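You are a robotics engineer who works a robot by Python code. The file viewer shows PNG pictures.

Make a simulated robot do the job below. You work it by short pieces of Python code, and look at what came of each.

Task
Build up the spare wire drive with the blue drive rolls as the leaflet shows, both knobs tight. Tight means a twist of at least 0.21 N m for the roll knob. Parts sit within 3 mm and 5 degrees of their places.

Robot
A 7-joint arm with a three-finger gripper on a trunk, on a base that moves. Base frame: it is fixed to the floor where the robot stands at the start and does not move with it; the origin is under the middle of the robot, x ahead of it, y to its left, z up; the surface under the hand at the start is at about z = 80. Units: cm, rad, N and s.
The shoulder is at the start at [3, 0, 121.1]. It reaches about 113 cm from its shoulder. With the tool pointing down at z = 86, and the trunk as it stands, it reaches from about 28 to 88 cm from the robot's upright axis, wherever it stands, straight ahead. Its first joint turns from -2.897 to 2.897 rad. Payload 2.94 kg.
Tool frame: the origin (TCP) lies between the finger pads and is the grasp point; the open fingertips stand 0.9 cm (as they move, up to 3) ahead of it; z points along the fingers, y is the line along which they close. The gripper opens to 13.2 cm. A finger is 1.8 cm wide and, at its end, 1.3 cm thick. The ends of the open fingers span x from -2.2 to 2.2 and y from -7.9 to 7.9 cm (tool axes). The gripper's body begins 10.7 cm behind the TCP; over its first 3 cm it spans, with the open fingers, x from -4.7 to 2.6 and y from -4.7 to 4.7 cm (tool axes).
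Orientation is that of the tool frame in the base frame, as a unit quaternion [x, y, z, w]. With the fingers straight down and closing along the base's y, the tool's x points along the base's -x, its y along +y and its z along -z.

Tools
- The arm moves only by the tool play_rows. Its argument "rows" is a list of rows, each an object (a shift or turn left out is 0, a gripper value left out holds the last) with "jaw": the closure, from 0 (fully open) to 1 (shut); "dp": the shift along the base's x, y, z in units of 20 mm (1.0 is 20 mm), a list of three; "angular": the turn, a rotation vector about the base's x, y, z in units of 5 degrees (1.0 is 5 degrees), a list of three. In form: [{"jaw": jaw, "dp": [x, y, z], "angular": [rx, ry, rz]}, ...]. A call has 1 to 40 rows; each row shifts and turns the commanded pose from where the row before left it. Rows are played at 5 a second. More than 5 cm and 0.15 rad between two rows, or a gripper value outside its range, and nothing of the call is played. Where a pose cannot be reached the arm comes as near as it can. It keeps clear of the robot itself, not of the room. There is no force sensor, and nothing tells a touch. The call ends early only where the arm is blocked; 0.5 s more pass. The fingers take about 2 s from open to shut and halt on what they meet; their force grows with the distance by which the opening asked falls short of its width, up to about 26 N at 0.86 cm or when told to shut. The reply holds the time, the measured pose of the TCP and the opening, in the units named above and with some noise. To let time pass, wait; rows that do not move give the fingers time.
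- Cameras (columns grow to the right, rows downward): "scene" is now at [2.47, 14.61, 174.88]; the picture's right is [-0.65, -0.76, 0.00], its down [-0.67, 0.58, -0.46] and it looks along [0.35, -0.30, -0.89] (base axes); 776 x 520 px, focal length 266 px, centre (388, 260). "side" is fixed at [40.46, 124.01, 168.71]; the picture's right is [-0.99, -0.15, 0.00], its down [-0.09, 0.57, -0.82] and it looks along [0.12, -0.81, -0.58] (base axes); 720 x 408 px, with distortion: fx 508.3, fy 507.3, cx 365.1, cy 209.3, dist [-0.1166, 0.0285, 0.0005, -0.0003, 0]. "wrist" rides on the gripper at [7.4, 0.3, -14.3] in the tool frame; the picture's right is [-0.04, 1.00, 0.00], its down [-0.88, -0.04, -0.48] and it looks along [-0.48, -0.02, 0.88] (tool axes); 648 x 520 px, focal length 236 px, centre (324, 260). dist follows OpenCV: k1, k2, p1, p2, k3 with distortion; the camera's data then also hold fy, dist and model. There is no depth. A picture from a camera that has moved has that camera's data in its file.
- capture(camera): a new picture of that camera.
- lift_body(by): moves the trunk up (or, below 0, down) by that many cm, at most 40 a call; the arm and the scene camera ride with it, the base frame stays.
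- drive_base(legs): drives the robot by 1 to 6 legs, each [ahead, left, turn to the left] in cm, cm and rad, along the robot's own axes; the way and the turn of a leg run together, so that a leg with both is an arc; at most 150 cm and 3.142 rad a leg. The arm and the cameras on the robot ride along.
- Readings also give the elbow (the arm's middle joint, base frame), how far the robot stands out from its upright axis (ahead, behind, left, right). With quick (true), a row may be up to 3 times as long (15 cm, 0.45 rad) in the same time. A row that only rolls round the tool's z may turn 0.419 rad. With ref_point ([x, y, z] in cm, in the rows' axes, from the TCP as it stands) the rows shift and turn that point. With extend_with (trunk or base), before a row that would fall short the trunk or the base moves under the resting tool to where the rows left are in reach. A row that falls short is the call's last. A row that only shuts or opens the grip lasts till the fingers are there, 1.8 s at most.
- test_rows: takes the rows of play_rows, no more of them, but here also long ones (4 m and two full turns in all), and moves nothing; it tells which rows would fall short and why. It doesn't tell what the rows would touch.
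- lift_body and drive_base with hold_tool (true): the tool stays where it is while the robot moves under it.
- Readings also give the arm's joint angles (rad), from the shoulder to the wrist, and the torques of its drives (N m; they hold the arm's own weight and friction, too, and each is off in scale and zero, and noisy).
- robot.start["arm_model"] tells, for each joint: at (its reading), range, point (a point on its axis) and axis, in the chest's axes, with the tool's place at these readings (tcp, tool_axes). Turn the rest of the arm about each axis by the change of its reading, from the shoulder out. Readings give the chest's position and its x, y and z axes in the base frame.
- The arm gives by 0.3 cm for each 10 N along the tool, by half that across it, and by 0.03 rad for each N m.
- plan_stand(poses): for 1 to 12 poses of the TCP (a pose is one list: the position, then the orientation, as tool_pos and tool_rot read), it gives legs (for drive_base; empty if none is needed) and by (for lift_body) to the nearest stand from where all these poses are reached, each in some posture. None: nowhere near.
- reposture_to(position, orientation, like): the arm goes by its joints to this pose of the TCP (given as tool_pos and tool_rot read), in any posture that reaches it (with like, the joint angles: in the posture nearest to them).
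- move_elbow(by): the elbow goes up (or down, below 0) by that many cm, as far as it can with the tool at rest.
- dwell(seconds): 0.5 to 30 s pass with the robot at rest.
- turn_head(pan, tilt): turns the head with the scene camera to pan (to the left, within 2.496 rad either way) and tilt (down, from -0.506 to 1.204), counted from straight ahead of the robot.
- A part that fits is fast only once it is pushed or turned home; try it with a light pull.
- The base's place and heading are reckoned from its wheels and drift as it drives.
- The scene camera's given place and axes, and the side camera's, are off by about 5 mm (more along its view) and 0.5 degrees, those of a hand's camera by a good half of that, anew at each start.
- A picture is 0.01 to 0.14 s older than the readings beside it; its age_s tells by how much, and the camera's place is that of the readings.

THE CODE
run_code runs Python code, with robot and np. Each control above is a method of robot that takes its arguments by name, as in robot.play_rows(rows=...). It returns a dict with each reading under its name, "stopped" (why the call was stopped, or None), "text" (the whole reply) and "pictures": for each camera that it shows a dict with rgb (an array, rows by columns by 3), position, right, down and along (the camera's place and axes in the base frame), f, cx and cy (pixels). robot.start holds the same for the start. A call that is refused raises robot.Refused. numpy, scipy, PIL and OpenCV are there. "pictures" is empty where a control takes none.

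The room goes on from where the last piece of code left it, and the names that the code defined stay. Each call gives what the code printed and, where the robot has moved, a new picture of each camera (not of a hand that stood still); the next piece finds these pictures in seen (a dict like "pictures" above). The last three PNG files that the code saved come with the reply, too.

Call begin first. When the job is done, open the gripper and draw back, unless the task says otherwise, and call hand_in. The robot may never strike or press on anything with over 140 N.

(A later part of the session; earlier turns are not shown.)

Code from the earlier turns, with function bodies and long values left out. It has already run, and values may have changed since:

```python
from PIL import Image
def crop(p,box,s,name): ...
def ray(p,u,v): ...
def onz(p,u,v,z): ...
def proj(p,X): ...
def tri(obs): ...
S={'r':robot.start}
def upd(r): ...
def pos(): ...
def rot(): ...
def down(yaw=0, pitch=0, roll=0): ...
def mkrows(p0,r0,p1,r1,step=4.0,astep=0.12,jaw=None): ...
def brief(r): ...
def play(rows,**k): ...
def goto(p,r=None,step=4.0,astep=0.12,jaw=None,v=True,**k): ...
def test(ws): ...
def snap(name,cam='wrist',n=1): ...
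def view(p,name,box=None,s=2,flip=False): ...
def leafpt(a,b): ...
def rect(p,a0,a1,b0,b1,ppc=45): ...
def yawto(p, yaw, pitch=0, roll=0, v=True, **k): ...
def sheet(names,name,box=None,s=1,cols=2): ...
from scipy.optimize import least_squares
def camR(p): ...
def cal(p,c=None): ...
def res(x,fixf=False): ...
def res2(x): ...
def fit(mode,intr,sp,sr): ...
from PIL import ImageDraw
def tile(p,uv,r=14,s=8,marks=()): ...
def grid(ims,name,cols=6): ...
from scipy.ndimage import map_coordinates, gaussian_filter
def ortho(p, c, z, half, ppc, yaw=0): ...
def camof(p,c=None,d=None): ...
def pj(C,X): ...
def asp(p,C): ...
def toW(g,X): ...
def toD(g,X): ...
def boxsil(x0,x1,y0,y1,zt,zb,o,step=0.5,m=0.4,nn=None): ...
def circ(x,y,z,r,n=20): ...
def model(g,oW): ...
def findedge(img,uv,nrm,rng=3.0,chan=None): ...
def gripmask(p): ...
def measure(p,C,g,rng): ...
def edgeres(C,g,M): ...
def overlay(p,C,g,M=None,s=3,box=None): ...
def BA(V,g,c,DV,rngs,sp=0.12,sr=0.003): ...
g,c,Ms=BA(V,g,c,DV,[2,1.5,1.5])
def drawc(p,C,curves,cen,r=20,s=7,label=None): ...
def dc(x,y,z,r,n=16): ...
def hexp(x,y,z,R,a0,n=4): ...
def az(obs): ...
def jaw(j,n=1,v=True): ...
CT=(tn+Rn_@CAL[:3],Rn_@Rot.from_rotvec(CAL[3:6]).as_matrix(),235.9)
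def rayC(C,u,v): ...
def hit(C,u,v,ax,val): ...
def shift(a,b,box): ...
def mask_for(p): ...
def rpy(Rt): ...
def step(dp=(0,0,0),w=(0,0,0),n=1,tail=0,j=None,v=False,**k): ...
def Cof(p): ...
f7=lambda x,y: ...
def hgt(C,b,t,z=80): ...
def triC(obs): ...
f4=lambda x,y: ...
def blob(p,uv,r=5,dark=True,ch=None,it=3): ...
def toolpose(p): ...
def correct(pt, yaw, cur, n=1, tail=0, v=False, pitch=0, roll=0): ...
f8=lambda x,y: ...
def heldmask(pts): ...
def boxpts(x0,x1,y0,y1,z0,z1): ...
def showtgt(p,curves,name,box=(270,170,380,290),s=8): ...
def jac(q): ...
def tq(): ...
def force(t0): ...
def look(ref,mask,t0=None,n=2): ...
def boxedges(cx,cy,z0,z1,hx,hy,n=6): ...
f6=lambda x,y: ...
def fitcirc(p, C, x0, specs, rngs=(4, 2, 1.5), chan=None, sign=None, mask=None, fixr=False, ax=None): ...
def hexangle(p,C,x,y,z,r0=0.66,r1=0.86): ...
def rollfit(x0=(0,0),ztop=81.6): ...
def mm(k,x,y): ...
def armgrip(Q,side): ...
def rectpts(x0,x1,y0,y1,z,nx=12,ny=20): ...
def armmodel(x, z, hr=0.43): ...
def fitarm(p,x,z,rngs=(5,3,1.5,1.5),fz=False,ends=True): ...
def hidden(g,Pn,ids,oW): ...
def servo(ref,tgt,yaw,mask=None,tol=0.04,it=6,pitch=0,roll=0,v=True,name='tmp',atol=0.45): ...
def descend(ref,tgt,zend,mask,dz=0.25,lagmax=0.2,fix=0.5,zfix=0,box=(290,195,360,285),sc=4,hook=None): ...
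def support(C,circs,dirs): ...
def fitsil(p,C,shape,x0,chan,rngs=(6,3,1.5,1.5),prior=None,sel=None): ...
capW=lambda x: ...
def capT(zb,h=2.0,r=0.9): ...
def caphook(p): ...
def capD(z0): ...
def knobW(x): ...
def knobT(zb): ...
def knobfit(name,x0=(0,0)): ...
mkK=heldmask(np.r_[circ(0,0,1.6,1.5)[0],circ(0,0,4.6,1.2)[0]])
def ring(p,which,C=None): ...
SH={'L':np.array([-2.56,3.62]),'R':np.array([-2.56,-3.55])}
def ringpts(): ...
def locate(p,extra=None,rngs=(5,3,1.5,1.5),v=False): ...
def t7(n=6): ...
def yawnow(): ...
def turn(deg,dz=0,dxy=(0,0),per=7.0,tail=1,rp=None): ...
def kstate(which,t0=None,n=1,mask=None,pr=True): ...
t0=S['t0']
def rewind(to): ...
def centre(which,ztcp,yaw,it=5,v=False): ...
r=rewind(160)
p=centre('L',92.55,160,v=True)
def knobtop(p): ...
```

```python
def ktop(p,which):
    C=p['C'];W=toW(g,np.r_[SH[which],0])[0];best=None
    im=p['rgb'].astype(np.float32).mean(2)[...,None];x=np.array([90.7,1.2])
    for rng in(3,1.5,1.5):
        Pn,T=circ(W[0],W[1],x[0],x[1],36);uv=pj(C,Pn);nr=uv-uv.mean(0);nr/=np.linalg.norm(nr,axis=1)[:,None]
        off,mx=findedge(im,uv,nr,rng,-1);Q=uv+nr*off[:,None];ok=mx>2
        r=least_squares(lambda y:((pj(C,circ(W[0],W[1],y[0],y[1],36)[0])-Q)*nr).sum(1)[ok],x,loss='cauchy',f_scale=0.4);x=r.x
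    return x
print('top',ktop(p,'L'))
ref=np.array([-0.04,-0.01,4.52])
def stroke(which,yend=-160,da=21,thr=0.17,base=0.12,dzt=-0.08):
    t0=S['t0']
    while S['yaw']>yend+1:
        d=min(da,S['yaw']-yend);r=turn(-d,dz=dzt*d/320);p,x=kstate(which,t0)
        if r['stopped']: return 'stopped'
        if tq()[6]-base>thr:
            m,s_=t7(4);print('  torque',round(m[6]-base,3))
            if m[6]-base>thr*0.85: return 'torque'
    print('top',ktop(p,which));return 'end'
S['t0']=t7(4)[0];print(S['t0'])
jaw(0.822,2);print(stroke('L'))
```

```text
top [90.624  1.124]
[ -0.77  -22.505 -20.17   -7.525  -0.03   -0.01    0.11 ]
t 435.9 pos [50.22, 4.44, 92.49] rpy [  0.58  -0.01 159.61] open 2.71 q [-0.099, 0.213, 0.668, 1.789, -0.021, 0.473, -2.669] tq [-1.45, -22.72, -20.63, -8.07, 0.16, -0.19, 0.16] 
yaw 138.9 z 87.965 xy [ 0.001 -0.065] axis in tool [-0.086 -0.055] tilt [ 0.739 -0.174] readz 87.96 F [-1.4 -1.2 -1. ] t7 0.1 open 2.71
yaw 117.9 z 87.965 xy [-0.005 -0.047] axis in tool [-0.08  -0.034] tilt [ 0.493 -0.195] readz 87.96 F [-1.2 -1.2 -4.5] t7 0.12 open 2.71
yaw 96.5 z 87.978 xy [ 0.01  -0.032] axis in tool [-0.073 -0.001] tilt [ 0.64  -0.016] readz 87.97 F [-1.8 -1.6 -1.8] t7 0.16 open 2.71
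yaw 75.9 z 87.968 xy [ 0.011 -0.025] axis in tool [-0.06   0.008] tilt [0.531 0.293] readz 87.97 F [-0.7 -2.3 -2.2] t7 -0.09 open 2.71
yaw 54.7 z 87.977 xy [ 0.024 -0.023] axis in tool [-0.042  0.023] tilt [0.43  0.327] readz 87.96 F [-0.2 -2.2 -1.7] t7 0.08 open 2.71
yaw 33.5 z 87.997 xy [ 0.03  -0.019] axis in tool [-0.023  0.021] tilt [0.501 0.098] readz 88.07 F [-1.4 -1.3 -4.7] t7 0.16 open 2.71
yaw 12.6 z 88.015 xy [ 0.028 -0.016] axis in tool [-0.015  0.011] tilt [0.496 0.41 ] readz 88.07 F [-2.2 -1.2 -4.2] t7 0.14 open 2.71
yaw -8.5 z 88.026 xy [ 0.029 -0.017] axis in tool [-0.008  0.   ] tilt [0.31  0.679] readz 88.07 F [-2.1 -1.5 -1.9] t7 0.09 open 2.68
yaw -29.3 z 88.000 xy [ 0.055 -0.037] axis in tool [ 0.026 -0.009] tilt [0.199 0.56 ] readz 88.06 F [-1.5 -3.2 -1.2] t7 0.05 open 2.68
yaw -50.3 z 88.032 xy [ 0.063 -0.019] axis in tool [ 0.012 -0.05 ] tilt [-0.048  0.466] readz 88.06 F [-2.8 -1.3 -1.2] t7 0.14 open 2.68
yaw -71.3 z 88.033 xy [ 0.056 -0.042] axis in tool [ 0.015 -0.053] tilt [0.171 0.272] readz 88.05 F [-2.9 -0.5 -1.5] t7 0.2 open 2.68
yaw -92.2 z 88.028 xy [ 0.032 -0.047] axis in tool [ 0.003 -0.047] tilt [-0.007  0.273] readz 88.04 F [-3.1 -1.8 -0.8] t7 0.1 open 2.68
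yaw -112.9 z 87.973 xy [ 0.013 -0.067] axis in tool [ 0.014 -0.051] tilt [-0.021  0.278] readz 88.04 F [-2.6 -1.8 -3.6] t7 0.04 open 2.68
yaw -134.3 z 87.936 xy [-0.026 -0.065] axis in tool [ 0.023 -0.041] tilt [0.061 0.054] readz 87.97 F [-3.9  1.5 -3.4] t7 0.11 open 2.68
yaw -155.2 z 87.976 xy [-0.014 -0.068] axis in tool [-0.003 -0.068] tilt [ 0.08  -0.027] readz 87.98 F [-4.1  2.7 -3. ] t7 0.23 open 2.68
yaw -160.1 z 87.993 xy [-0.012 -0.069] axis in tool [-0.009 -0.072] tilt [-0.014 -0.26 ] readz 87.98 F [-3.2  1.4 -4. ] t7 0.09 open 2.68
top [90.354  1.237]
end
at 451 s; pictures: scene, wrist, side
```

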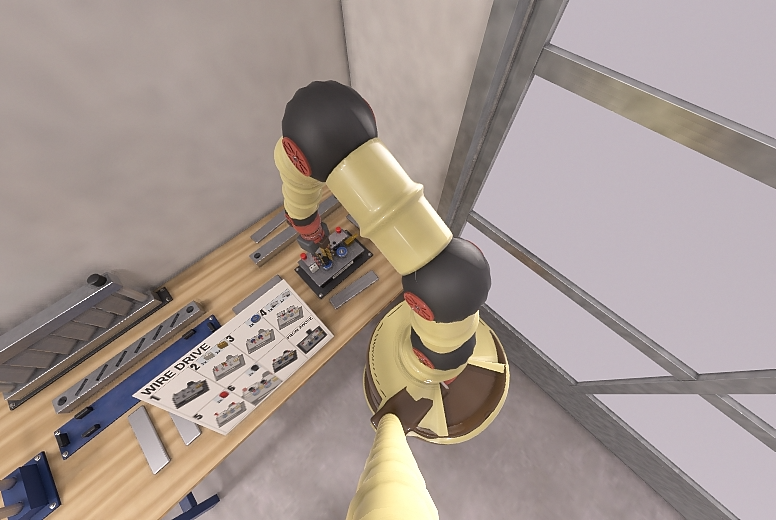

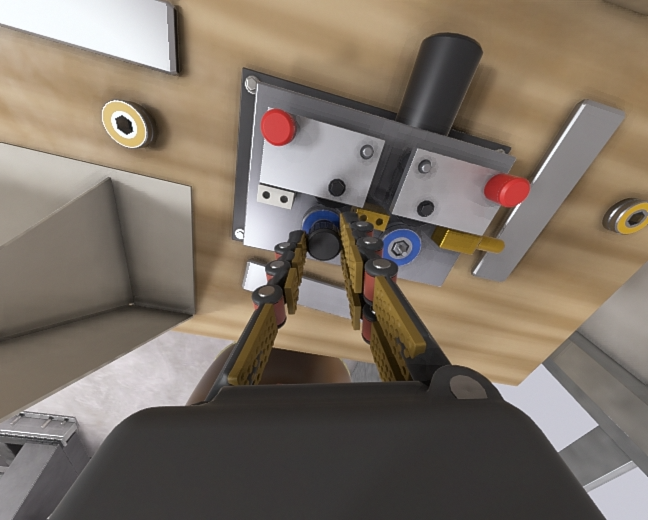

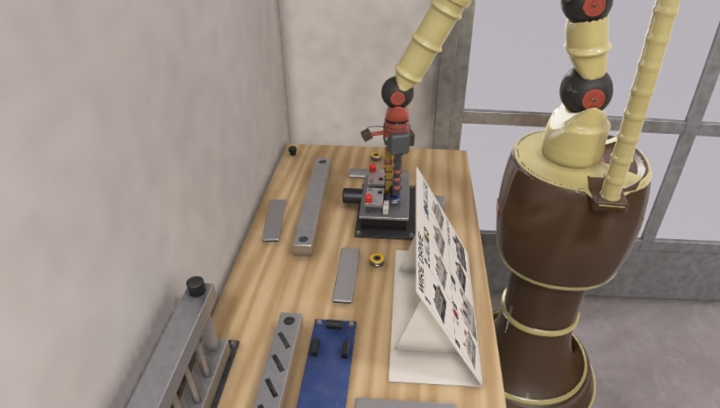

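```python
KP=[PIC_prev] if False else []
def regrip(which,z,j=0.822,yaw=160):
    jaw(0.69,1,v=False);rewind(yaw);p=centre(which,z,yaw);p=snap('tmp',n=4);locate(p,mkK);KP.append(p)
    print('top',ktop(p,which),'tcp z',p['Tt'][0][2].round(2));S['t0']=t7(3)[0];jaw(j,2,v=False);return p
p=regrip('L',92.45);view(p,'a.png',(270,180,380,290),7)
print(stroke('L',da=32))
```

```text
top [90.535  1.124] tcp z 92.53
yaw 127.6 z 87.926 xy [ 0.014 -0.046] axis in tool [-0.086 -0.024] tilt [0.181 0.137] readz 87.88 F [-1.1 -1.4 -1.7] t7 0.12 open 2.71
yaw 95.5 z 87.897 xy [ 0.031 -0.044] axis in tool [-0.085  0.019] tilt [0.277 0.2  ] readz 87.87 F [-1.4 -1.1 -2.1] t7 0.15 open 2.71
yaw 63.6 z 87.916 xy [ 0.016 -0.048] axis in tool [-0.074  0.027] tilt [0.136 0.452] readz 87.87 F [ 1.4 -3.7 -2.4] t7 0.13 open 2.71
yaw 32.1 z 87.910 xy [ 0.014 -0.038] axis in tool [-0.047  0.03 ] tilt [0.058 0.428] readz 87.86 F [ 0.6 -3.  -1.9] t7 0.13 open 2.71
yaw -0.3 z 87.947 xy [ 0.006 -0.027] axis in tool [-0.032  0.016] tilt [0.025 0.563] readz 87.85 F [-1.4 -1.4 -1.3] t7 0.1 open 2.71
yaw -32.0 z 87.919 xy [ 0.033 -0.036] axis in tool [0.008 0.   ] tilt [-0.087  0.747] readz 87.85 F [-1.7 -0.6 -2.1] t7 0.16 open 2.71
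yaw -64.0 z 87.977 xy [ 0.039 -0.015] axis in tool [-0.012 -0.04 ] tilt [-0.264  0.219] readz 87.84 F [-2.2 -1.1 -1.5] t7 0.09 open 2.71
yaw -96.4 z 87.943 xy [ 0.011 -0.03 ] axis in tool [-0.012 -0.026] tilt [-0.403  0.224] readz 87.85 F [-1.7 -0.6 -5.3] t7 0.12 open 2.71
yaw -128.3 z 87.888 xy [-0.022 -0.061] axis in tool [ 0.021 -0.034] tilt [-0.206  0.2  ] readz 87.86 F [-4.4  1.4 -3.7] t7 0.14 open 2.71
yaw -160.3 z 87.932 xy [-0.042 -0.056] axis in tool [ 0.016 -0.053] tilt [-0.366 -0.55 ] readz 87.86 F [-5.1  4.  -3.3] t7 0.15 open 2.71
top [90.52   1.127]
end
at 473 s; pictures: scene, wrist, side, a.png
```

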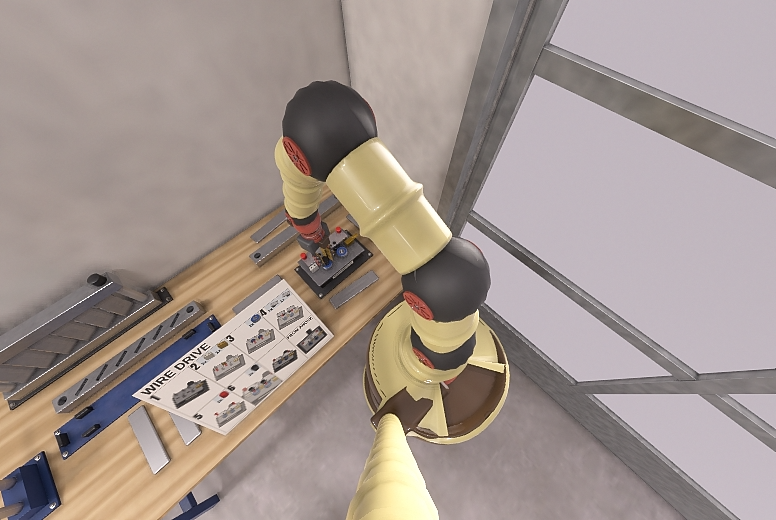

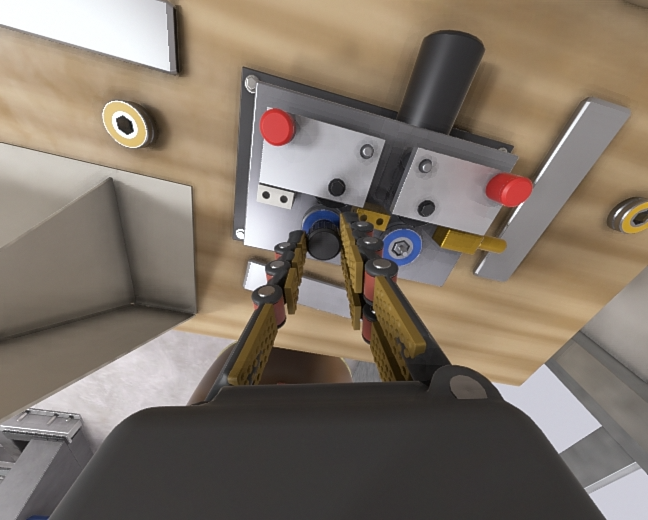

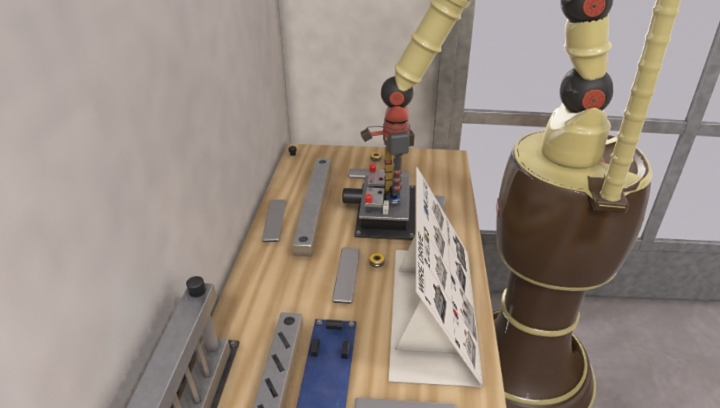

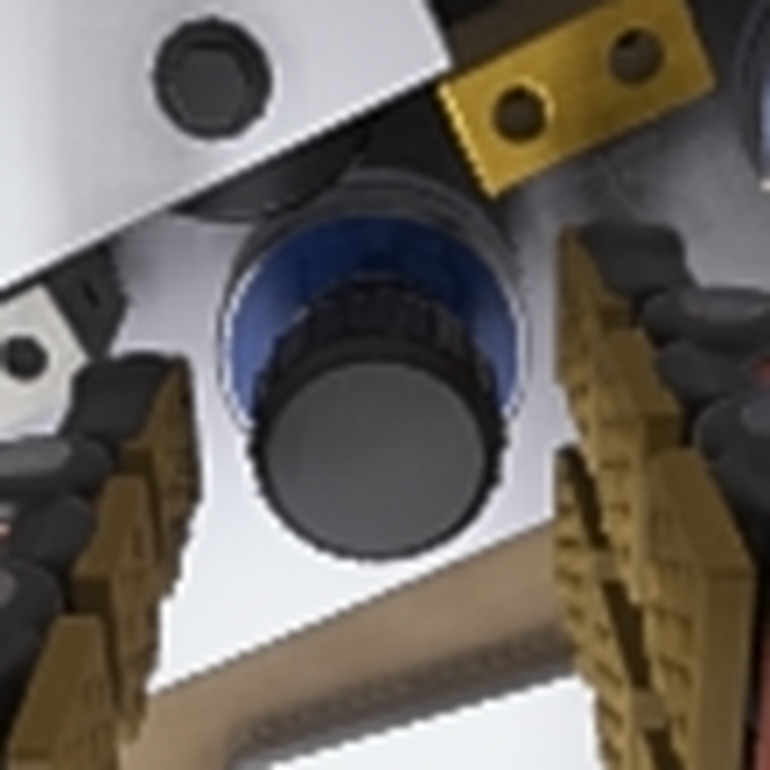

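```python
def stroke(which,yend=-160,da=20,thr=0.17,base=0.12,dzt=-0.08):
    log=[]
    while S['yaw']>yend+1:
        d=min(da,S['yaw']-yend);r=turn(-d,dz=dzt*d/320);log.append(round(tq()[6]-base,2))
        if r['stopped']: print(log);return 'stopped'
        if tq()[6]-base>thr:
            m,s_=t7(4);print('  yaw',S['yaw'],'torque',round(m[6]-base,3))
            if m[6]-base>thr*0.85: print(log);kstate(which,S['t0']);return 'torque'
    print(np.array(log));kstate(which,S['t0']);return 'end'
for i in range(2):
    p=regrip('L',92.42);res=stroke('L');print(res)
    if res!='end': break
view(p,'a.png',(270,180,380,290),7)
```

```text
top [90.446  1.126] tcp z 92.43
[ 0.05 -0.02  0.   -0.1   0.01  0.03  0.02  0.    0.    0.07 -0.01 -0.02 -0.04 -0.13  0.01 -0.04]
yaw -160.1 z 87.845 xy [ 0.012 -0.035] axis in tool [-0.042 -0.046] tilt [-0.34  -0.514] readz 87.97 F [-3.2 -3.  -0.9] t7 0.08 open 2.76
end
top [90.348  1.126] tcp z 92.49
  yaw -40 torque 0.005
  yaw -60 torque 0.053
[-0.03 -0.01  0.09  0.01 -0.09  0.07  0.02  0.03  0.    0.19  0.24  0.06  0.14  0.15  0.13  0.12]
yaw -159.9 z 87.904 xy [ 0.039 -0.018] axis in tool [-0.072 -0.038] tilt [-0.676 -0.137] readz 87.97 F [-3.8  1.3 -0.7] t7 0.24 open 2.72
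end
at 529 s; pictures: scene, wrist, side, a.png
```

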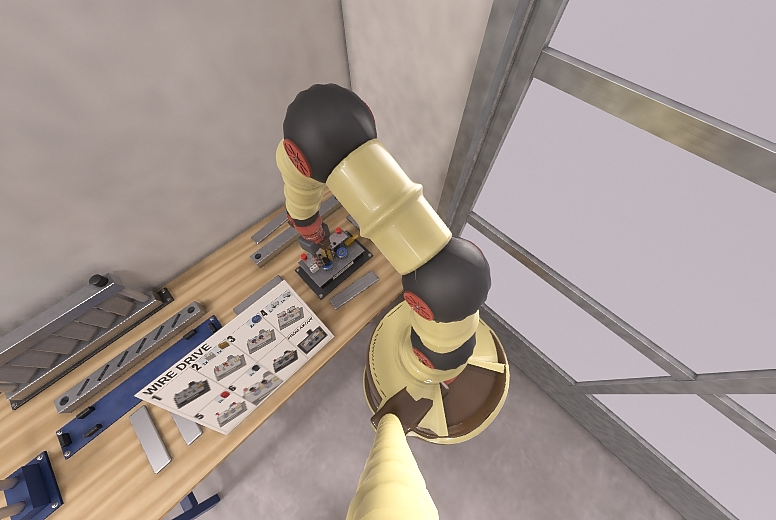

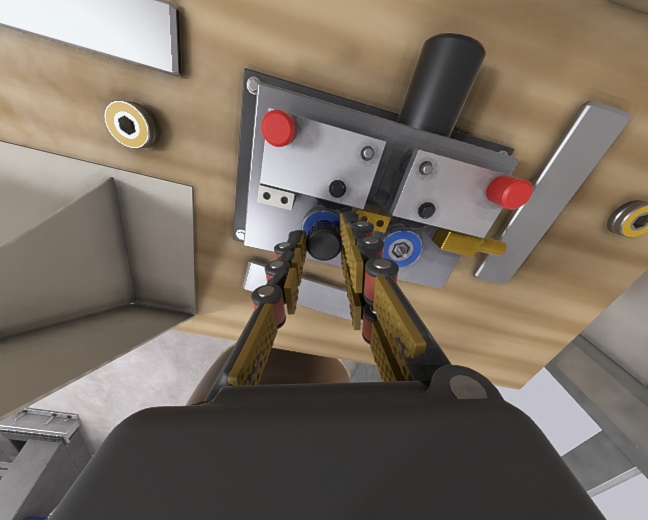

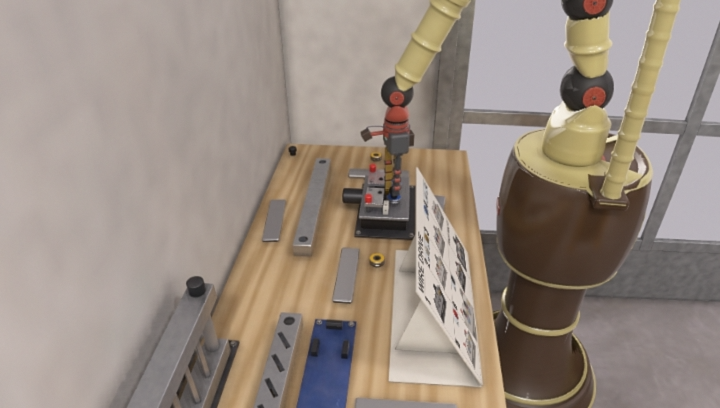

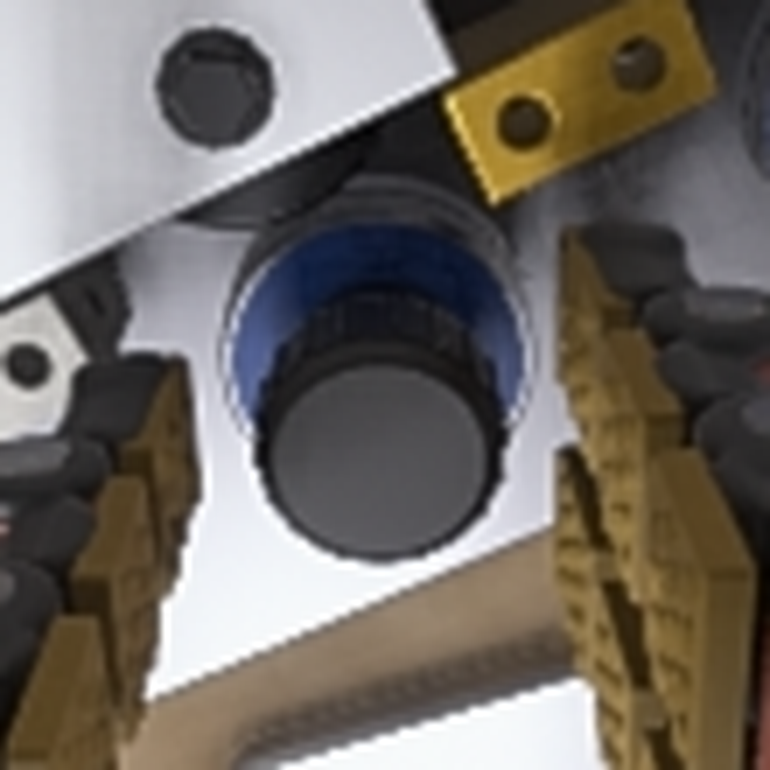

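```python
jaw(0.69,1,v=False);rewind(160);p=centre('L',92.45,160);p=snap('tmp',n=4);locate(p,mkK);print('top',ktop(p,'L'))
rewind(120);jaw(0.735,1,v=False);p=centre('L',92.05,120,v=True)
m,s_=t7(10);b7=m[6];S['t0']=m;print('base',b7,s_)
jaw(1.0,2);m,s_=t7(5);print('gripped',m[6]-b7)
ims=[]
def tighten(which,steps,lim):
    for d in steps:
        r=turn(-d,per=2,tail=1);m,s_=t7(4);p=snap('tmp',n=2);ims.append(showtgt(p,[],None,(300,210,348,268),5))
        print('cmd yaw %.1f read %.2f q7 %.3f torque %.3f (sd %.2f) open %.2f'%(S['yaw'],yawnow(),S['r']['joint angles'][6],m[6]-b7,s_,S['r']['opening']))
        if m[6]-b7>lim: break
tighten('L',[1,1,1,2,2,3,3,4],0.3)
grid(ims,'a.png',4)
```

```text
top [90.288  1.126]
 err [-0.023 -0.059  0.411] ang [ 0.363 -0.229 -0.029] n 137
 err [ 0.048  0.057 -0.028] ang [ 0.364 -0.142 -0.021] n 132
 err [ 0.013 -0.018  0.017] ang [ 0.375 -0.202 -0.012] n 132
base 0.11500000000000002 0.008062257748298548
t 546.6 pos [50.17, 4.49, 92.16] rpy [ -0.36  -0.07 119.84] open 2.72 q [-0.091, 0.192, 0.728, 1.759, 0.014, 0.452, -2.014] tq [0.1, -21.92, -19.12, -6.11, -0.19, 0.42, 0.01] 
gripped -0.025000000000000022
cmd yaw 119.0 read 119.07 q7 -2.000 torque 0.065 (sd 0.04) open 2.71
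cmd yaw 118.0 read 117.74 q7 -1.977 torque 0.128 (sd 0.05) open 2.71
cmd yaw 117.0 read 116.82 q7 -1.963 torque 0.072 (sd 0.08) open 2.71
cmd yaw 115.0 read 114.91 q7 -1.932 torque 0.082 (sd 0.06) open 2.71
cmd yaw 113.0 read 113.00 q7 -1.902 torque 0.105 (sd 0.07) open 2.71
cmd yaw 110.0 read 109.95 q7 -1.827 torque 0.145 (sd 0.03) open 2.71
cmd yaw 107.0 read 106.83 q7 -1.784 torque 0.127 (sd 0.04) open 2.71
cmd yaw 103.0 read 102.91 q7 -1.703 torque 0.135 (sd 0.03) open 2.71
at 570 s; pictures: scene, wrist, side, a.png
```

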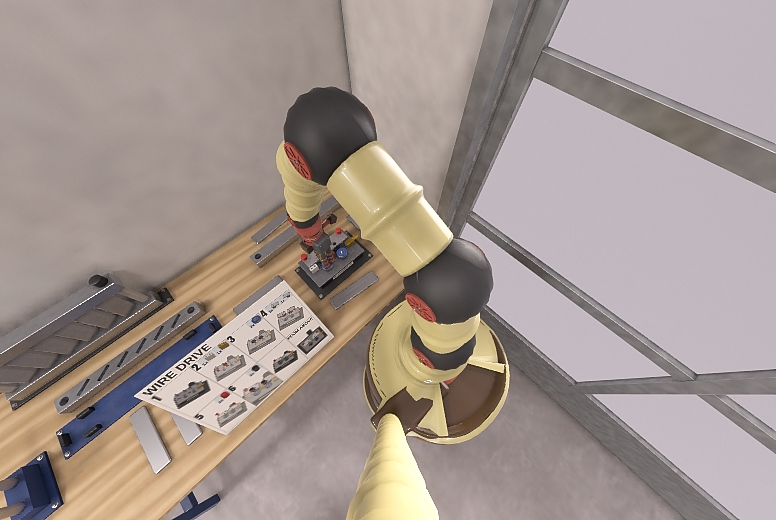

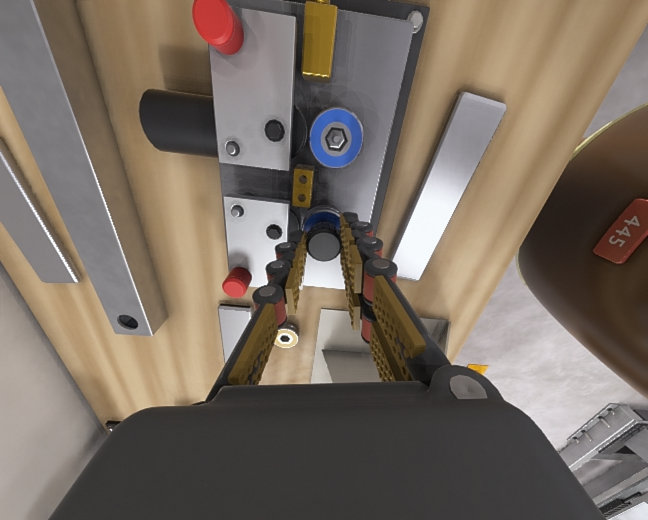

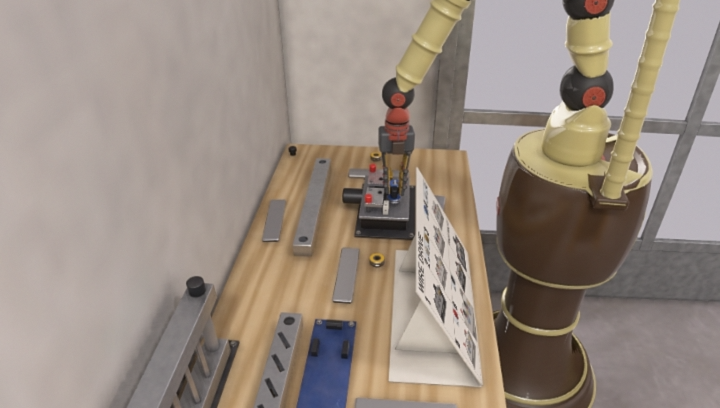

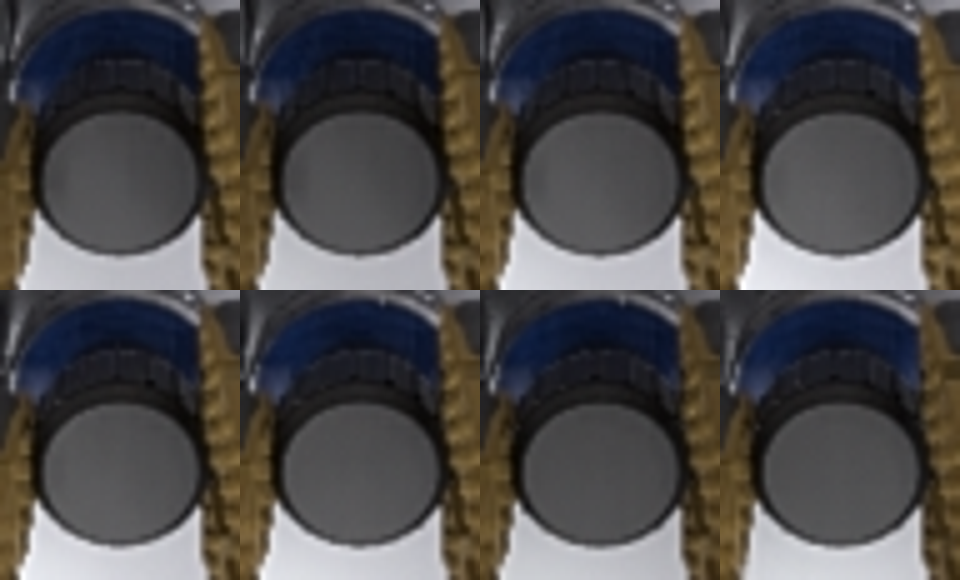

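```python
ims=[]
tighten('L',[5]*10,0.3)
grid(ims,'a.png',5);kstate('L',S['t0'])
```

```text
cmd yaw 98.0 read 97.87 q7 -1.613 torque 0.152 (sd 0.04) open 2.71
cmd yaw 93.0 read 93.00 q7 -1.527 torque 0.160 (sd 0.06) open 2.71
cmd yaw 88.0 read 87.89 q7 -1.431 torque 0.165 (sd 0.05) open 2.71
cmd yaw 83.0 read 82.87 q7 -1.351 torque 0.152 (sd 0.03) open 2.71
cmd yaw 78.0 read 77.82 q7 -1.255 torque 0.185 (sd 0.04) open 2.71
cmd yaw 73.0 read 72.91 q7 -1.168 torque 0.165 (sd 0.08) open 2.71
cmd yaw 68.0 read 67.83 q7 -1.094 torque 0.173 (sd 0.02) open 2.71
cmd yaw 63.0 read 62.77 q7 -1.005 torque 0.192 (sd 0.05) open 2.71
cmd yaw 58.0 read 57.90 q7 -0.918 torque 0.170 (sd 0.06) open 2.71
cmd yaw 53.0 read 52.72 q7 -0.817 torque 0.200 (sd 0.06) open 2.74
yaw 52.8 z 87.586 xy [ 0.032 -0.022] axis in tool [-0.036  0.029] tilt [-0.062  0.071] readz 87.54 F [ 3.6 -5.6  1.8] t7 0.24 open 2.74
at 600 s; pictures: scene, wrist, side, a.png
```

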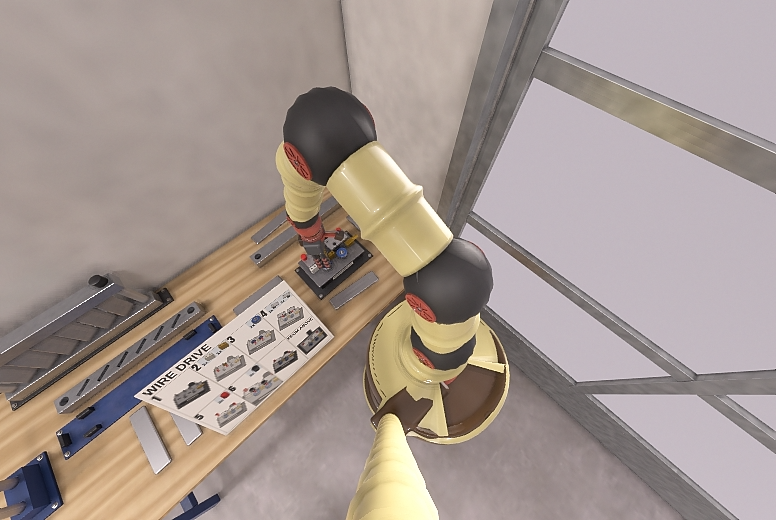

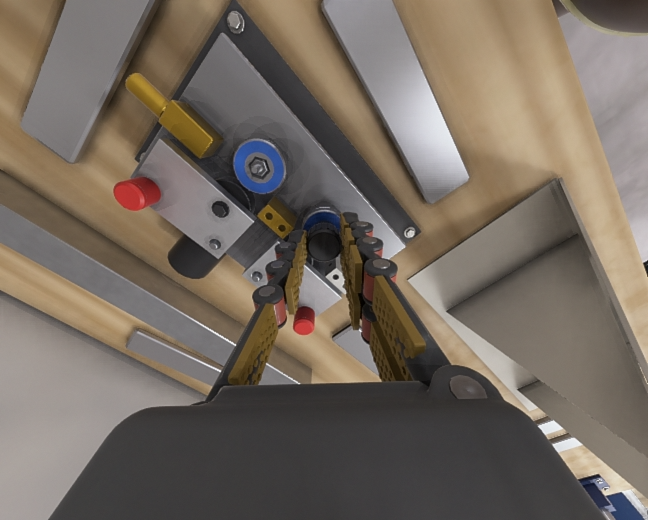

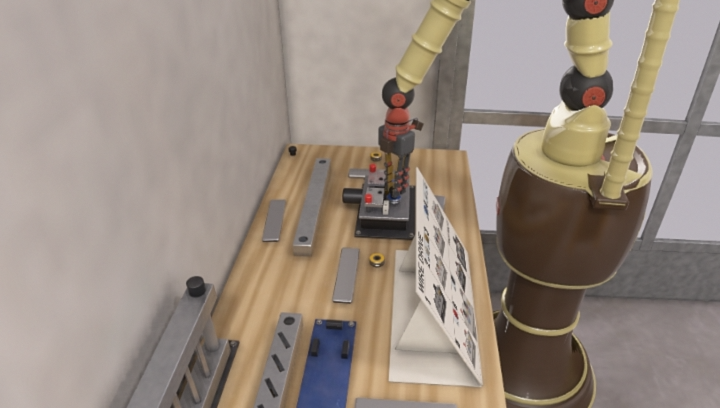

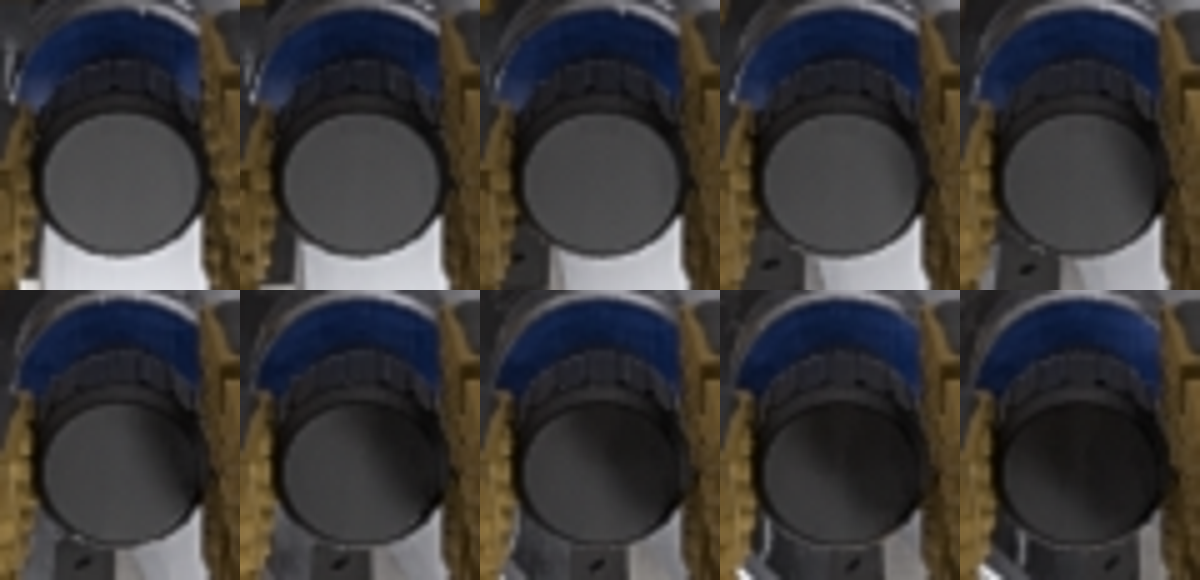

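```python
def tighten(which,steps,lim,n=8):
    for d in steps:
        r=turn(-d,per=2.5,tail=1);m,s_=t7(n);p=snap('tmp',n=2);ims.append(showtgt(p,[],None,(300,210,348,268),5))
        print('cmd yaw %.1f read %.2f torque %.3f (sd %.2f) open %.2f'%(S['yaw'],yawnow(),m[6]-b7,s_,S['r']['opening']),'F',force(S['t0']).round(1))
        if m[6]-b7>lim: break
ims=[];step((0.05,-0.08,0))
tighten('L',[10]*8,0.29)
grid(ims,'a.png',4);kstate('L',S['t0'])
```

```text
cmd yaw 43.0 read 42.82 torque 0.135 (sd 0.05) open 2.74 F [ 3.  -0.9  1.5]
cmd yaw 33.0 read 32.88 torque 0.079 (sd 0.05) open 2.66 F [-1.7 -1.4  2. ]
cmd yaw 23.0 read 23.07 torque 0.158 (sd 0.07) open 2.68 F [-2.4 -1.5  1.8]
cmd yaw 13.0 read 12.86 torque 0.096 (sd 0.03) open 2.71 F [-2.5 -3.8  1.9]
cmd yaw 3.0 read 2.64 torque 0.142 (sd 0.05) open 2.67 F [-0.4 -3.9  1.5]
cmd yaw -7.0 read -7.11 torque 0.151 (sd 0.07) open 2.74 F [-2.1 -5.8  1.9]
cmd yaw -17.0 read -17.25 torque 0.149 (sd 0.04) open 2.74 F [ 0.5 -3.8 -1.9]
cmd yaw -27.0 read -27.18 torque 0.163 (sd 0.06) open 2.68 F [ 0.3 -4.1 -1.7]
yaw -27.1 z 87.568 xy [ 0.04  -0.044] axis in tool [0.017 0.007] tilt [-0.436 -0.264] readz 87.50 F [ 0.3 -4.1 -1.7] t7 0.2 open 2.68
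at 641 s; pictures: scene, wrist, side, a.png
```

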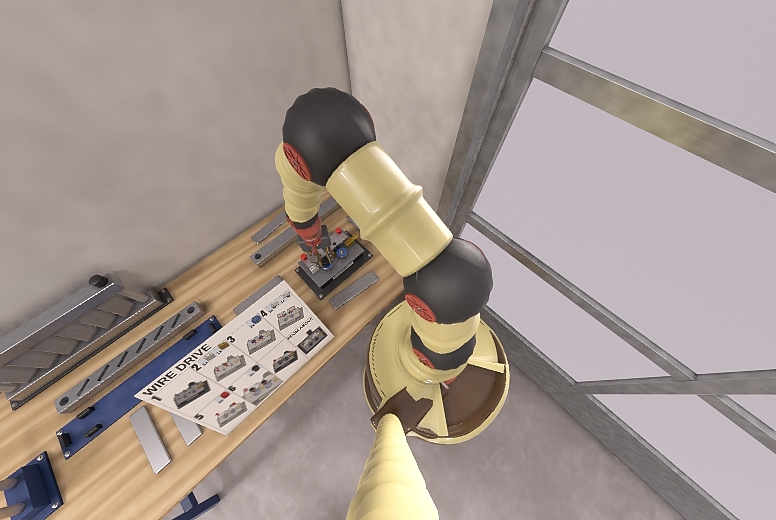

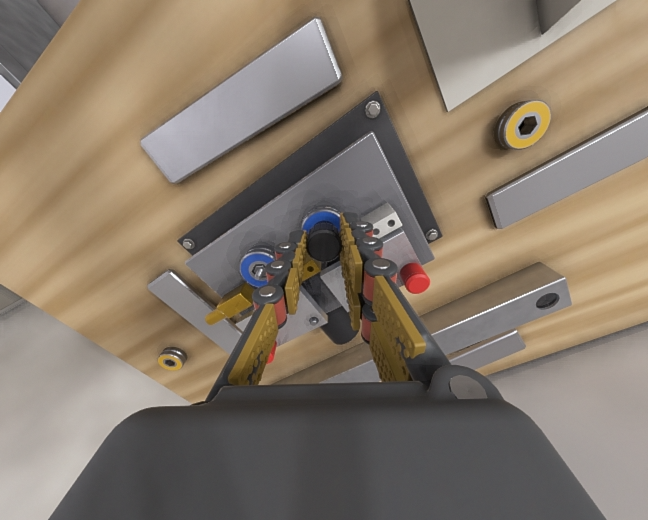

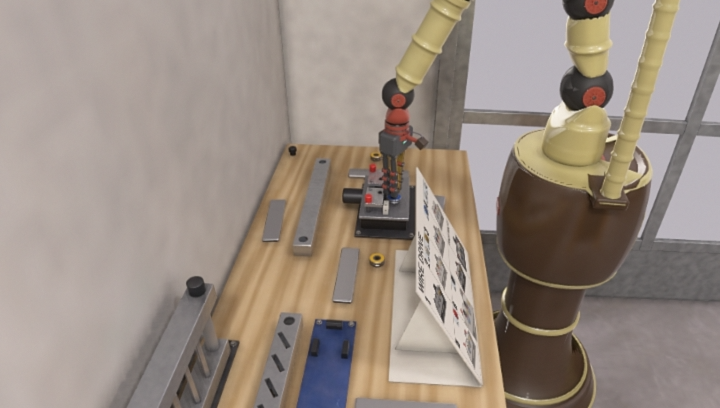

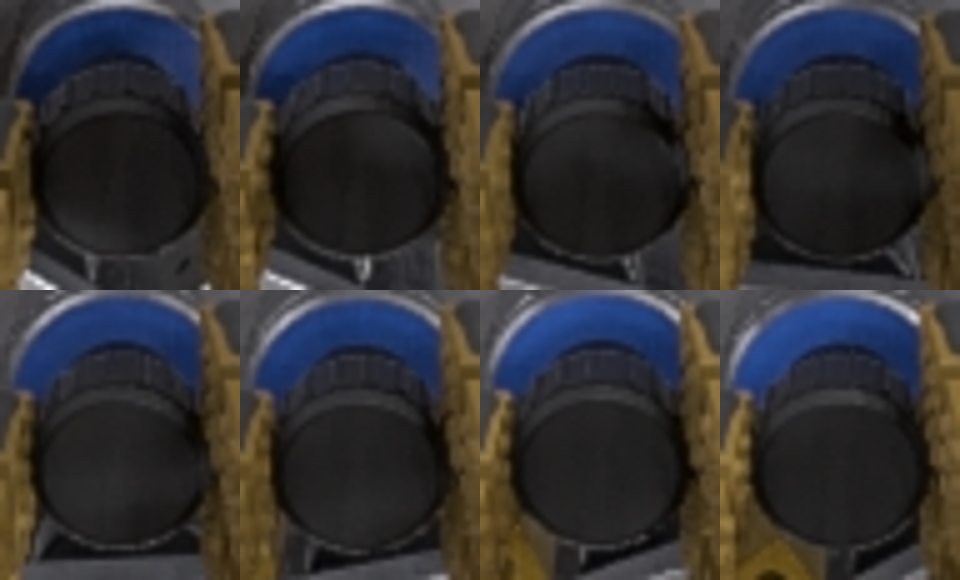

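```python
jaw(0.735,1,v=False);step((0,0,0.5));rewind(94);p=centre('L',92.45,94)
p=snap('tmp',n=4);locate(p,mkK);print('top',ktop(p,'L'),p['Tt'][0])
m,s_=t7(6);b7=m[6];S['t0']=m
jaw(1.0,2,v=False);p,x=kstate('L',S['t0'],n=2);z0=x[2];zc=z0
for i in range(9):
    step((0,0,-0.15),tail=1);zc-=0.15;p,x=kstate('L',S['t0'],pr=False)
    print('cmd %.2f z %.3f slip %.3f lag %.2f'%(zc,x[2],z0-x[2],x[2]-zc),'F',force(S['t0']).round(1),'open',S['r']['opening'])
    if z0-x[2]>0.25: break
step((0,0,x[2]-zc),tail=1);kstate('L',S['t0'])
```

```text
top [90.299  1.141] [50.259  4.431 92.515]
yaw 93.6 z 87.929 xy [0.008 0.032] axis in tool [-0.009 -0.002] tilt [0.065 0.066] readz 87.92 F [-2. -1.  0.] t7 0.01 open 2.71
cmd 87.78 z 87.928 slip 0.001 lag 0.15 F [-2.8 -0.5  3.6] open 2.71
cmd 87.63 z 87.919 slip 0.010 lag 0.29 F [-4.1 -1.2  6.7] open 2.71
cmd 87.48 z 87.926 slip 0.003 lag 0.45 F [-5.4 -0.6 11.5] open 2.71
cmd 87.33 z 87.921 slip 0.008 lag 0.59 F [-6.  -0.7 14. ] open 2.71
cmd 87.18 z 87.925 slip 0.004 lag 0.75 F [-7.1 -1.3 17.1] open 2.71
cmd 87.03 z 87.920 slip 0.010 lag 0.89 F [-8.  -1.1 21.9] open 2.71
cmd 86.88 z 87.920 slip 0.009 lag 1.04 F [-9.8 -1.  28.1] open 2.71
cmd 86.73 z 87.915 slip 0.014 lag 1.19 F [-10.4  -1.9  30.1] open 2.71
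cmd 86.58 z 87.912 slip 0.017 lag 1.33 F [-9.1  0.6 31.3] open 2.71
yaw 93.6 z 87.901 xy [0.016 0.027] axis in tool [-0.013  0.006] tilt [0.005 0.405] readz 87.89 F [-3.2 -1.  -2.7] t7 0.13 open 2.71
at 656 s; pictures: scene, wrist, side
```

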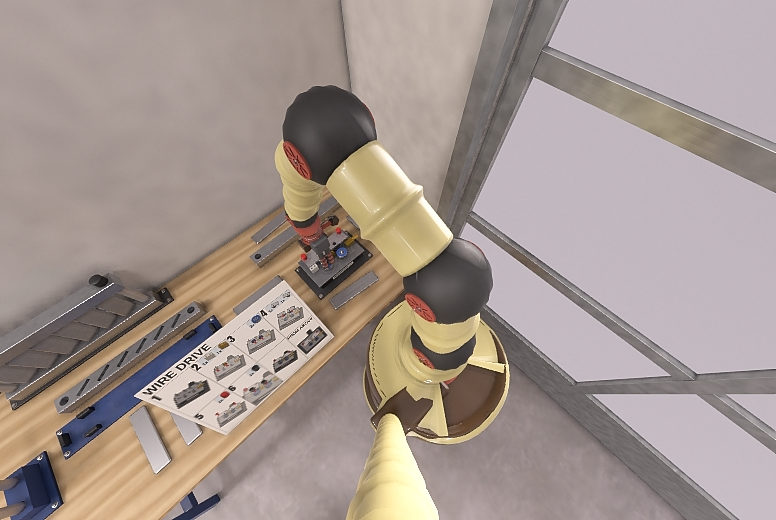

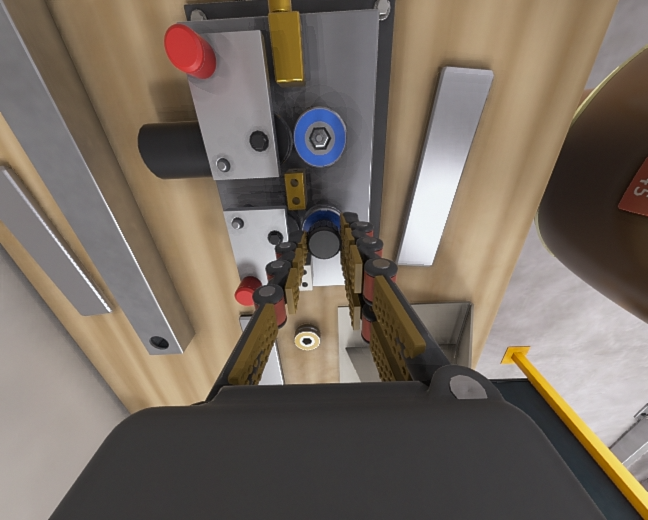

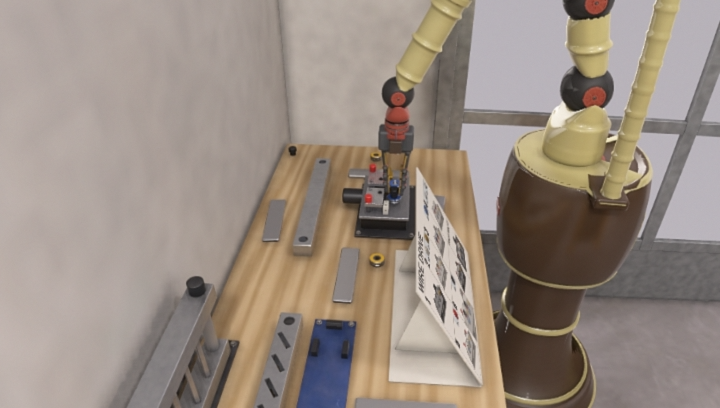

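```python
def ribs(p,z0=3.15,z1=2.55,cx=-0.03,cy=0.0,r=1.38,span=50):
    a=np.radians(np.arange(-span,span+.1,1.0));im=p['rgb'].astype(np.float32).mean(2) if 'f32' not in p else p['f32'];I=0
    for z in np.linspace(z0,z1,6):
        uv=pj(CT,np.c_[cx+r*np.cos(a),cy+r*np.sin(a),np.full(len(a),z)]);I=I+map_coordinates(im,[uv[:,1]-.5,uv[:,0]-.5],order=3)/6
    I=I-gaussian_filter(I,8);w=np.hanning(len(a))
    return a,I*w
p=snap('tmp',n=8);a,I=ribs(p);print([(n_,round(abs((I*np.exp(1j*n_*a)).sum()),1)) for n_ in range(14,34,2)])
showtgt(p,[(CT,np.c_[-0.03+1.38*np.cos(a),1.38*np.sin(a),np.full(len(a),z)][::10],'lime') for z in(3.15,2.55)],'a.png',(300,210,348,268),14)
```

```text
[(14, np.float64(6.4)), (16, np.float64(28.1)), (18, np.float64(53.4)), (20, np.float64(46.9)), (22, np.float64(19.6)), (24, np.float64(17.1)), (26, np.float64(19.5)), (28, np.float64(14.7)), (30, np.float64(12.7)), (32, np.float64(15.4))]
at 656 s; pictures: a.png
```

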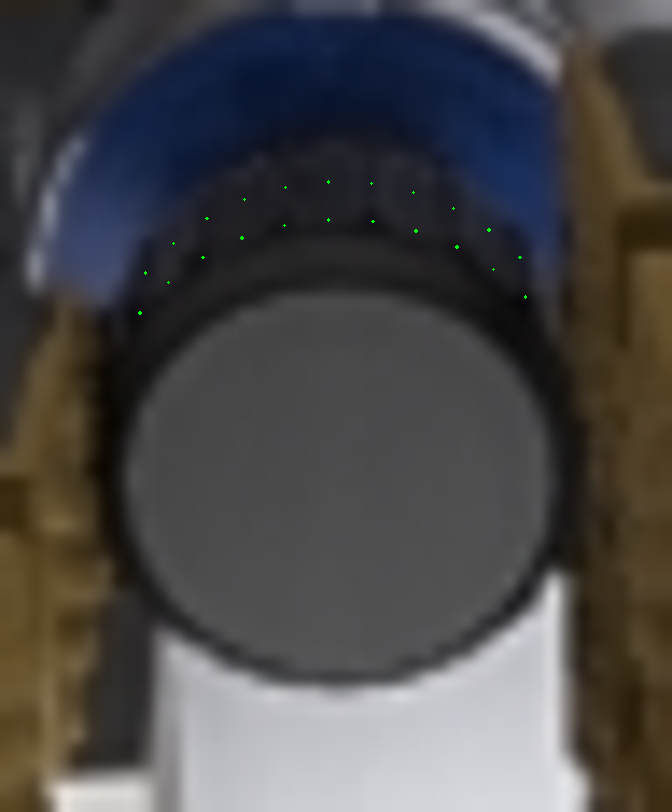

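```python
def phase(p,**k):
    a,I=ribs(p,**k);c_=(I*np.exp(1j*18*a)).sum();return round(float(np.degrees(np.angle(c_))/18),1),round(float(abs(c_)))
for im in ims:
    full=np.zeros((520,648,3),np.uint8);full[210:268,300:348]=np.array(im.resize((48,58),Image.LANCZOS));print(phase({'rgb':full},z0=3.1,z1=2.25),end=' ')
print()
def fine(which,steps,n=6):
    for d in steps:
        r=turn(-d,per=2.5,tail=0);first=tq()[6]-b7
        v=[upd(robot.dwell(seconds=0.5))['joint torques'][6]-b7 for _ in range(n)]
        p=snap('tmp',n=4);o,Rt=locate(p,mkK)
        print('cmd %.2f vis %.2f q7 %.3f first %.2f mean %.3f max %.2f'%(S['yaw'],rpy(Rt)[2],S['r']['joint angles'][6],first,np.mean(v),max(v)),'ribs',phase(p,z0=3.55,z1=2.65),'open',S['r']['opening'])
fine('L',[0,0.3,0.3,0.3,0.3,0.3,0.5,0.5,1,1,2,2,3,3])
```

```text
(-2.6, 33) (9.4, 42) (2.5, 41) (-5.4, 37) (4.0, 32) (-0.4, 50) (9.8, 46) (-0.1, 27) 
cmd 94.00 vis 93.60 q7 -1.518 first 0.01 mean -0.023 max 0.01 ribs (-1.9, 42) open 2.71
cmd 93.70 vis 93.68 q7 -1.527 first -0.03 mean -0.010 max 0.04 ribs (-1.9, 45) open 2.71
cmd 93.40 vis 93.28 q7 -1.511 first 0.21 mean 0.113 max 0.21 ribs (-1.7, 39) open 2.71
cmd 93.10 vis 92.94 q7 -1.513 first 0.23 mean 0.095 max 0.17 ribs (-2.5, 31) open 2.71
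cmd 92.80 vis 92.50 q7 -1.501 first 0.24 mean 0.130 max 0.22 ribs (-2.7, 36) open 2.71
cmd 92.50 vis 92.51 q7 -1.501 first 0.12 mean 0.075 max 0.14 ribs (-2.6, 35) open 2.71
cmd 92.00 vis 92.00 q7 -1.497 first 0.32 mean 0.163 max 0.30 ribs (-2.2, 47) open 2.71
cmd 91.50 vis 91.54 q7 -1.492 first 0.33 mean 0.158 max 0.27 ribs (-2.2, 42) open 2.71
cmd 90.50 vis 90.38 q7 -1.470 first 0.27 mean 0.175 max 0.24 ribs (-3.9, 57) open 2.71
cmd 89.50 vis 89.57 q7 -1.459 first 0.30 mean 0.140 max 0.23 ribs (-3.6, 62) open 2.71
cmd 87.50 vis 87.40 q7 -1.414 first 0.32 mean 0.167 max 0.24 ribs (-4.0, 47) open 2.66
cmd 85.50 vis 85.48 q7 -1.372 first 0.34 mean 0.185 max 0.27 ribs (-6.5, 66) open 2.66
cmd 82.50 vis 82.33 q7 -1.323 first 0.44 mean 0.177 max 0.26 ribs (-9.6, 37) open 2.66
cmd 79.50 vis 79.39 q7 -1.260 first 0.33 mean 0.205 max 0.30 ribs (-9.3, 41) open 2.66
at 704 s; pictures: scene, wrist, side
```

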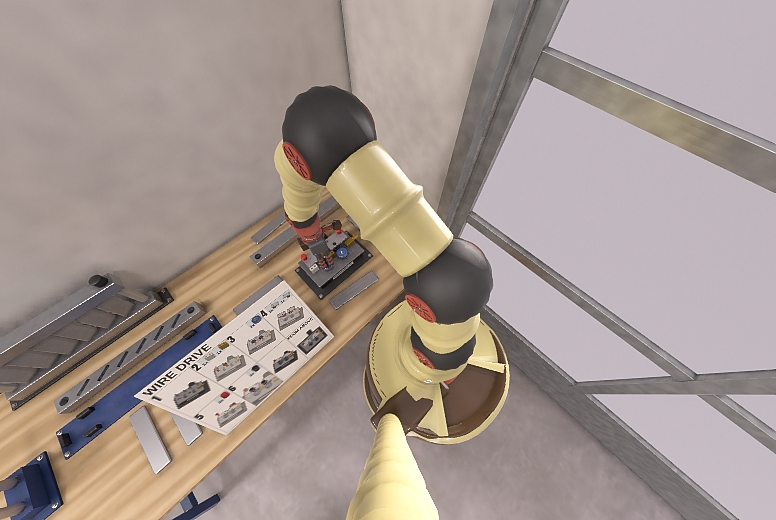

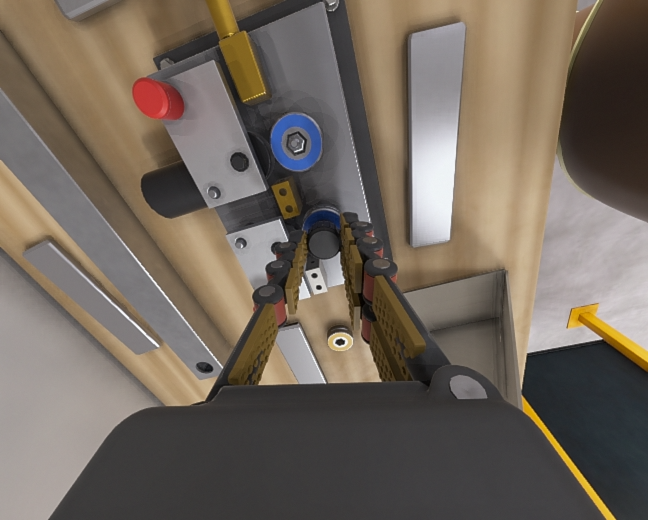

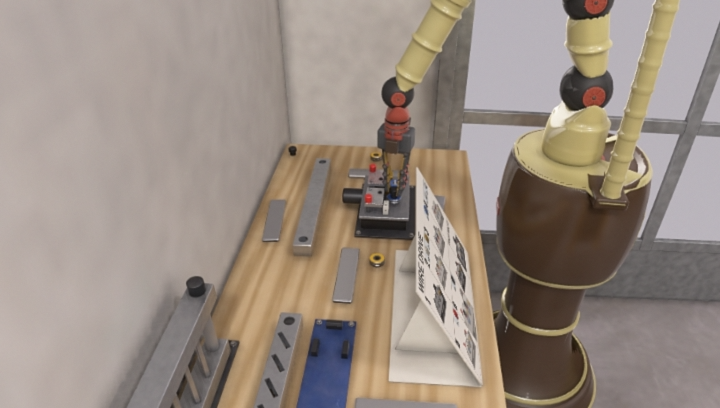

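```python
jaw(0.72,1,v=False);step((0,0,6),n=3);yawto((55,-10,104),20)
p=snap('sv','side',4)
im=Image.fromarray(p['rgb']).crop((440,120,720,408)).resize((1120,1152),Image.BICUBIC);d=ImageDraw.Draw(im)
t=np.linspace(0,2*np.pi,60)
for z,r_,col in((80,15,'lime'),(80,20,'red'),(70,12,'cyan'),(95,20,'yellow'),(5,27,'magenta')):
    for u,v in (proj(p,np.c_[r_*np.cos(t),r_*np.sin(t),np.full(60,z)])-[440,120])*4: d.ellipse([u-2,v-2,u+2,v+2],fill=col)
im.save('a.png')
print(robot.plan_stand(poses=[[89.3,-28.3,84.5,0,1,0,0],[89.3,-28.3,89,0,1,0,0]])['text'])
print(S['r']['text'])
```

```text
t 709.2 pos [55.1, -10.15, 103.9] rpy [ 0.36  0.05 19.81] open 3.71 q [0.195, 0.148, 0.565, 1.66, 0.007, 0.764, -0.546] tq [-1.08, -22.78, -21.87, -10.96, -0.02, -0.03, 0.15] 
legs: [[15.0, -7.5, 0.0]]
by: 10.0
t: 709.2
tool_pos: [55.1, -10.15, 103.9]
tool_rot: [-0.172, 0.985, 0.003, -0.001]
opening: 3.71
joint angles: [0.195, 0.148, 0.565, 1.66, 0.007, 0.764, -0.546]
joint torques: [-1.08, -22.78, -21.87, -10.96, -0.02, -0.03, 0.15]
elbow: [23.63, -4.18, 157.93]
joints allow a turn about the tool's z of: [3.491, -2.443]
trunk travel left (down, up): [-27.8, 26.2]
robot x, y, heading: [0.11, 0.24, -0.002]
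stands out: [61.2, 27.0, 27.0, 27.0]
chest position: [0.52, 0.04, 121.59]
chest axes: [[1.0, 0.0, -0.0043], [0.0, 1.0, -0.0002], [0.0043, 0.0002, 1.0]]
head pan, tilt: [-0.709, 1.091]
at 709 s; pictures: scene, wrist, side, a.png
```

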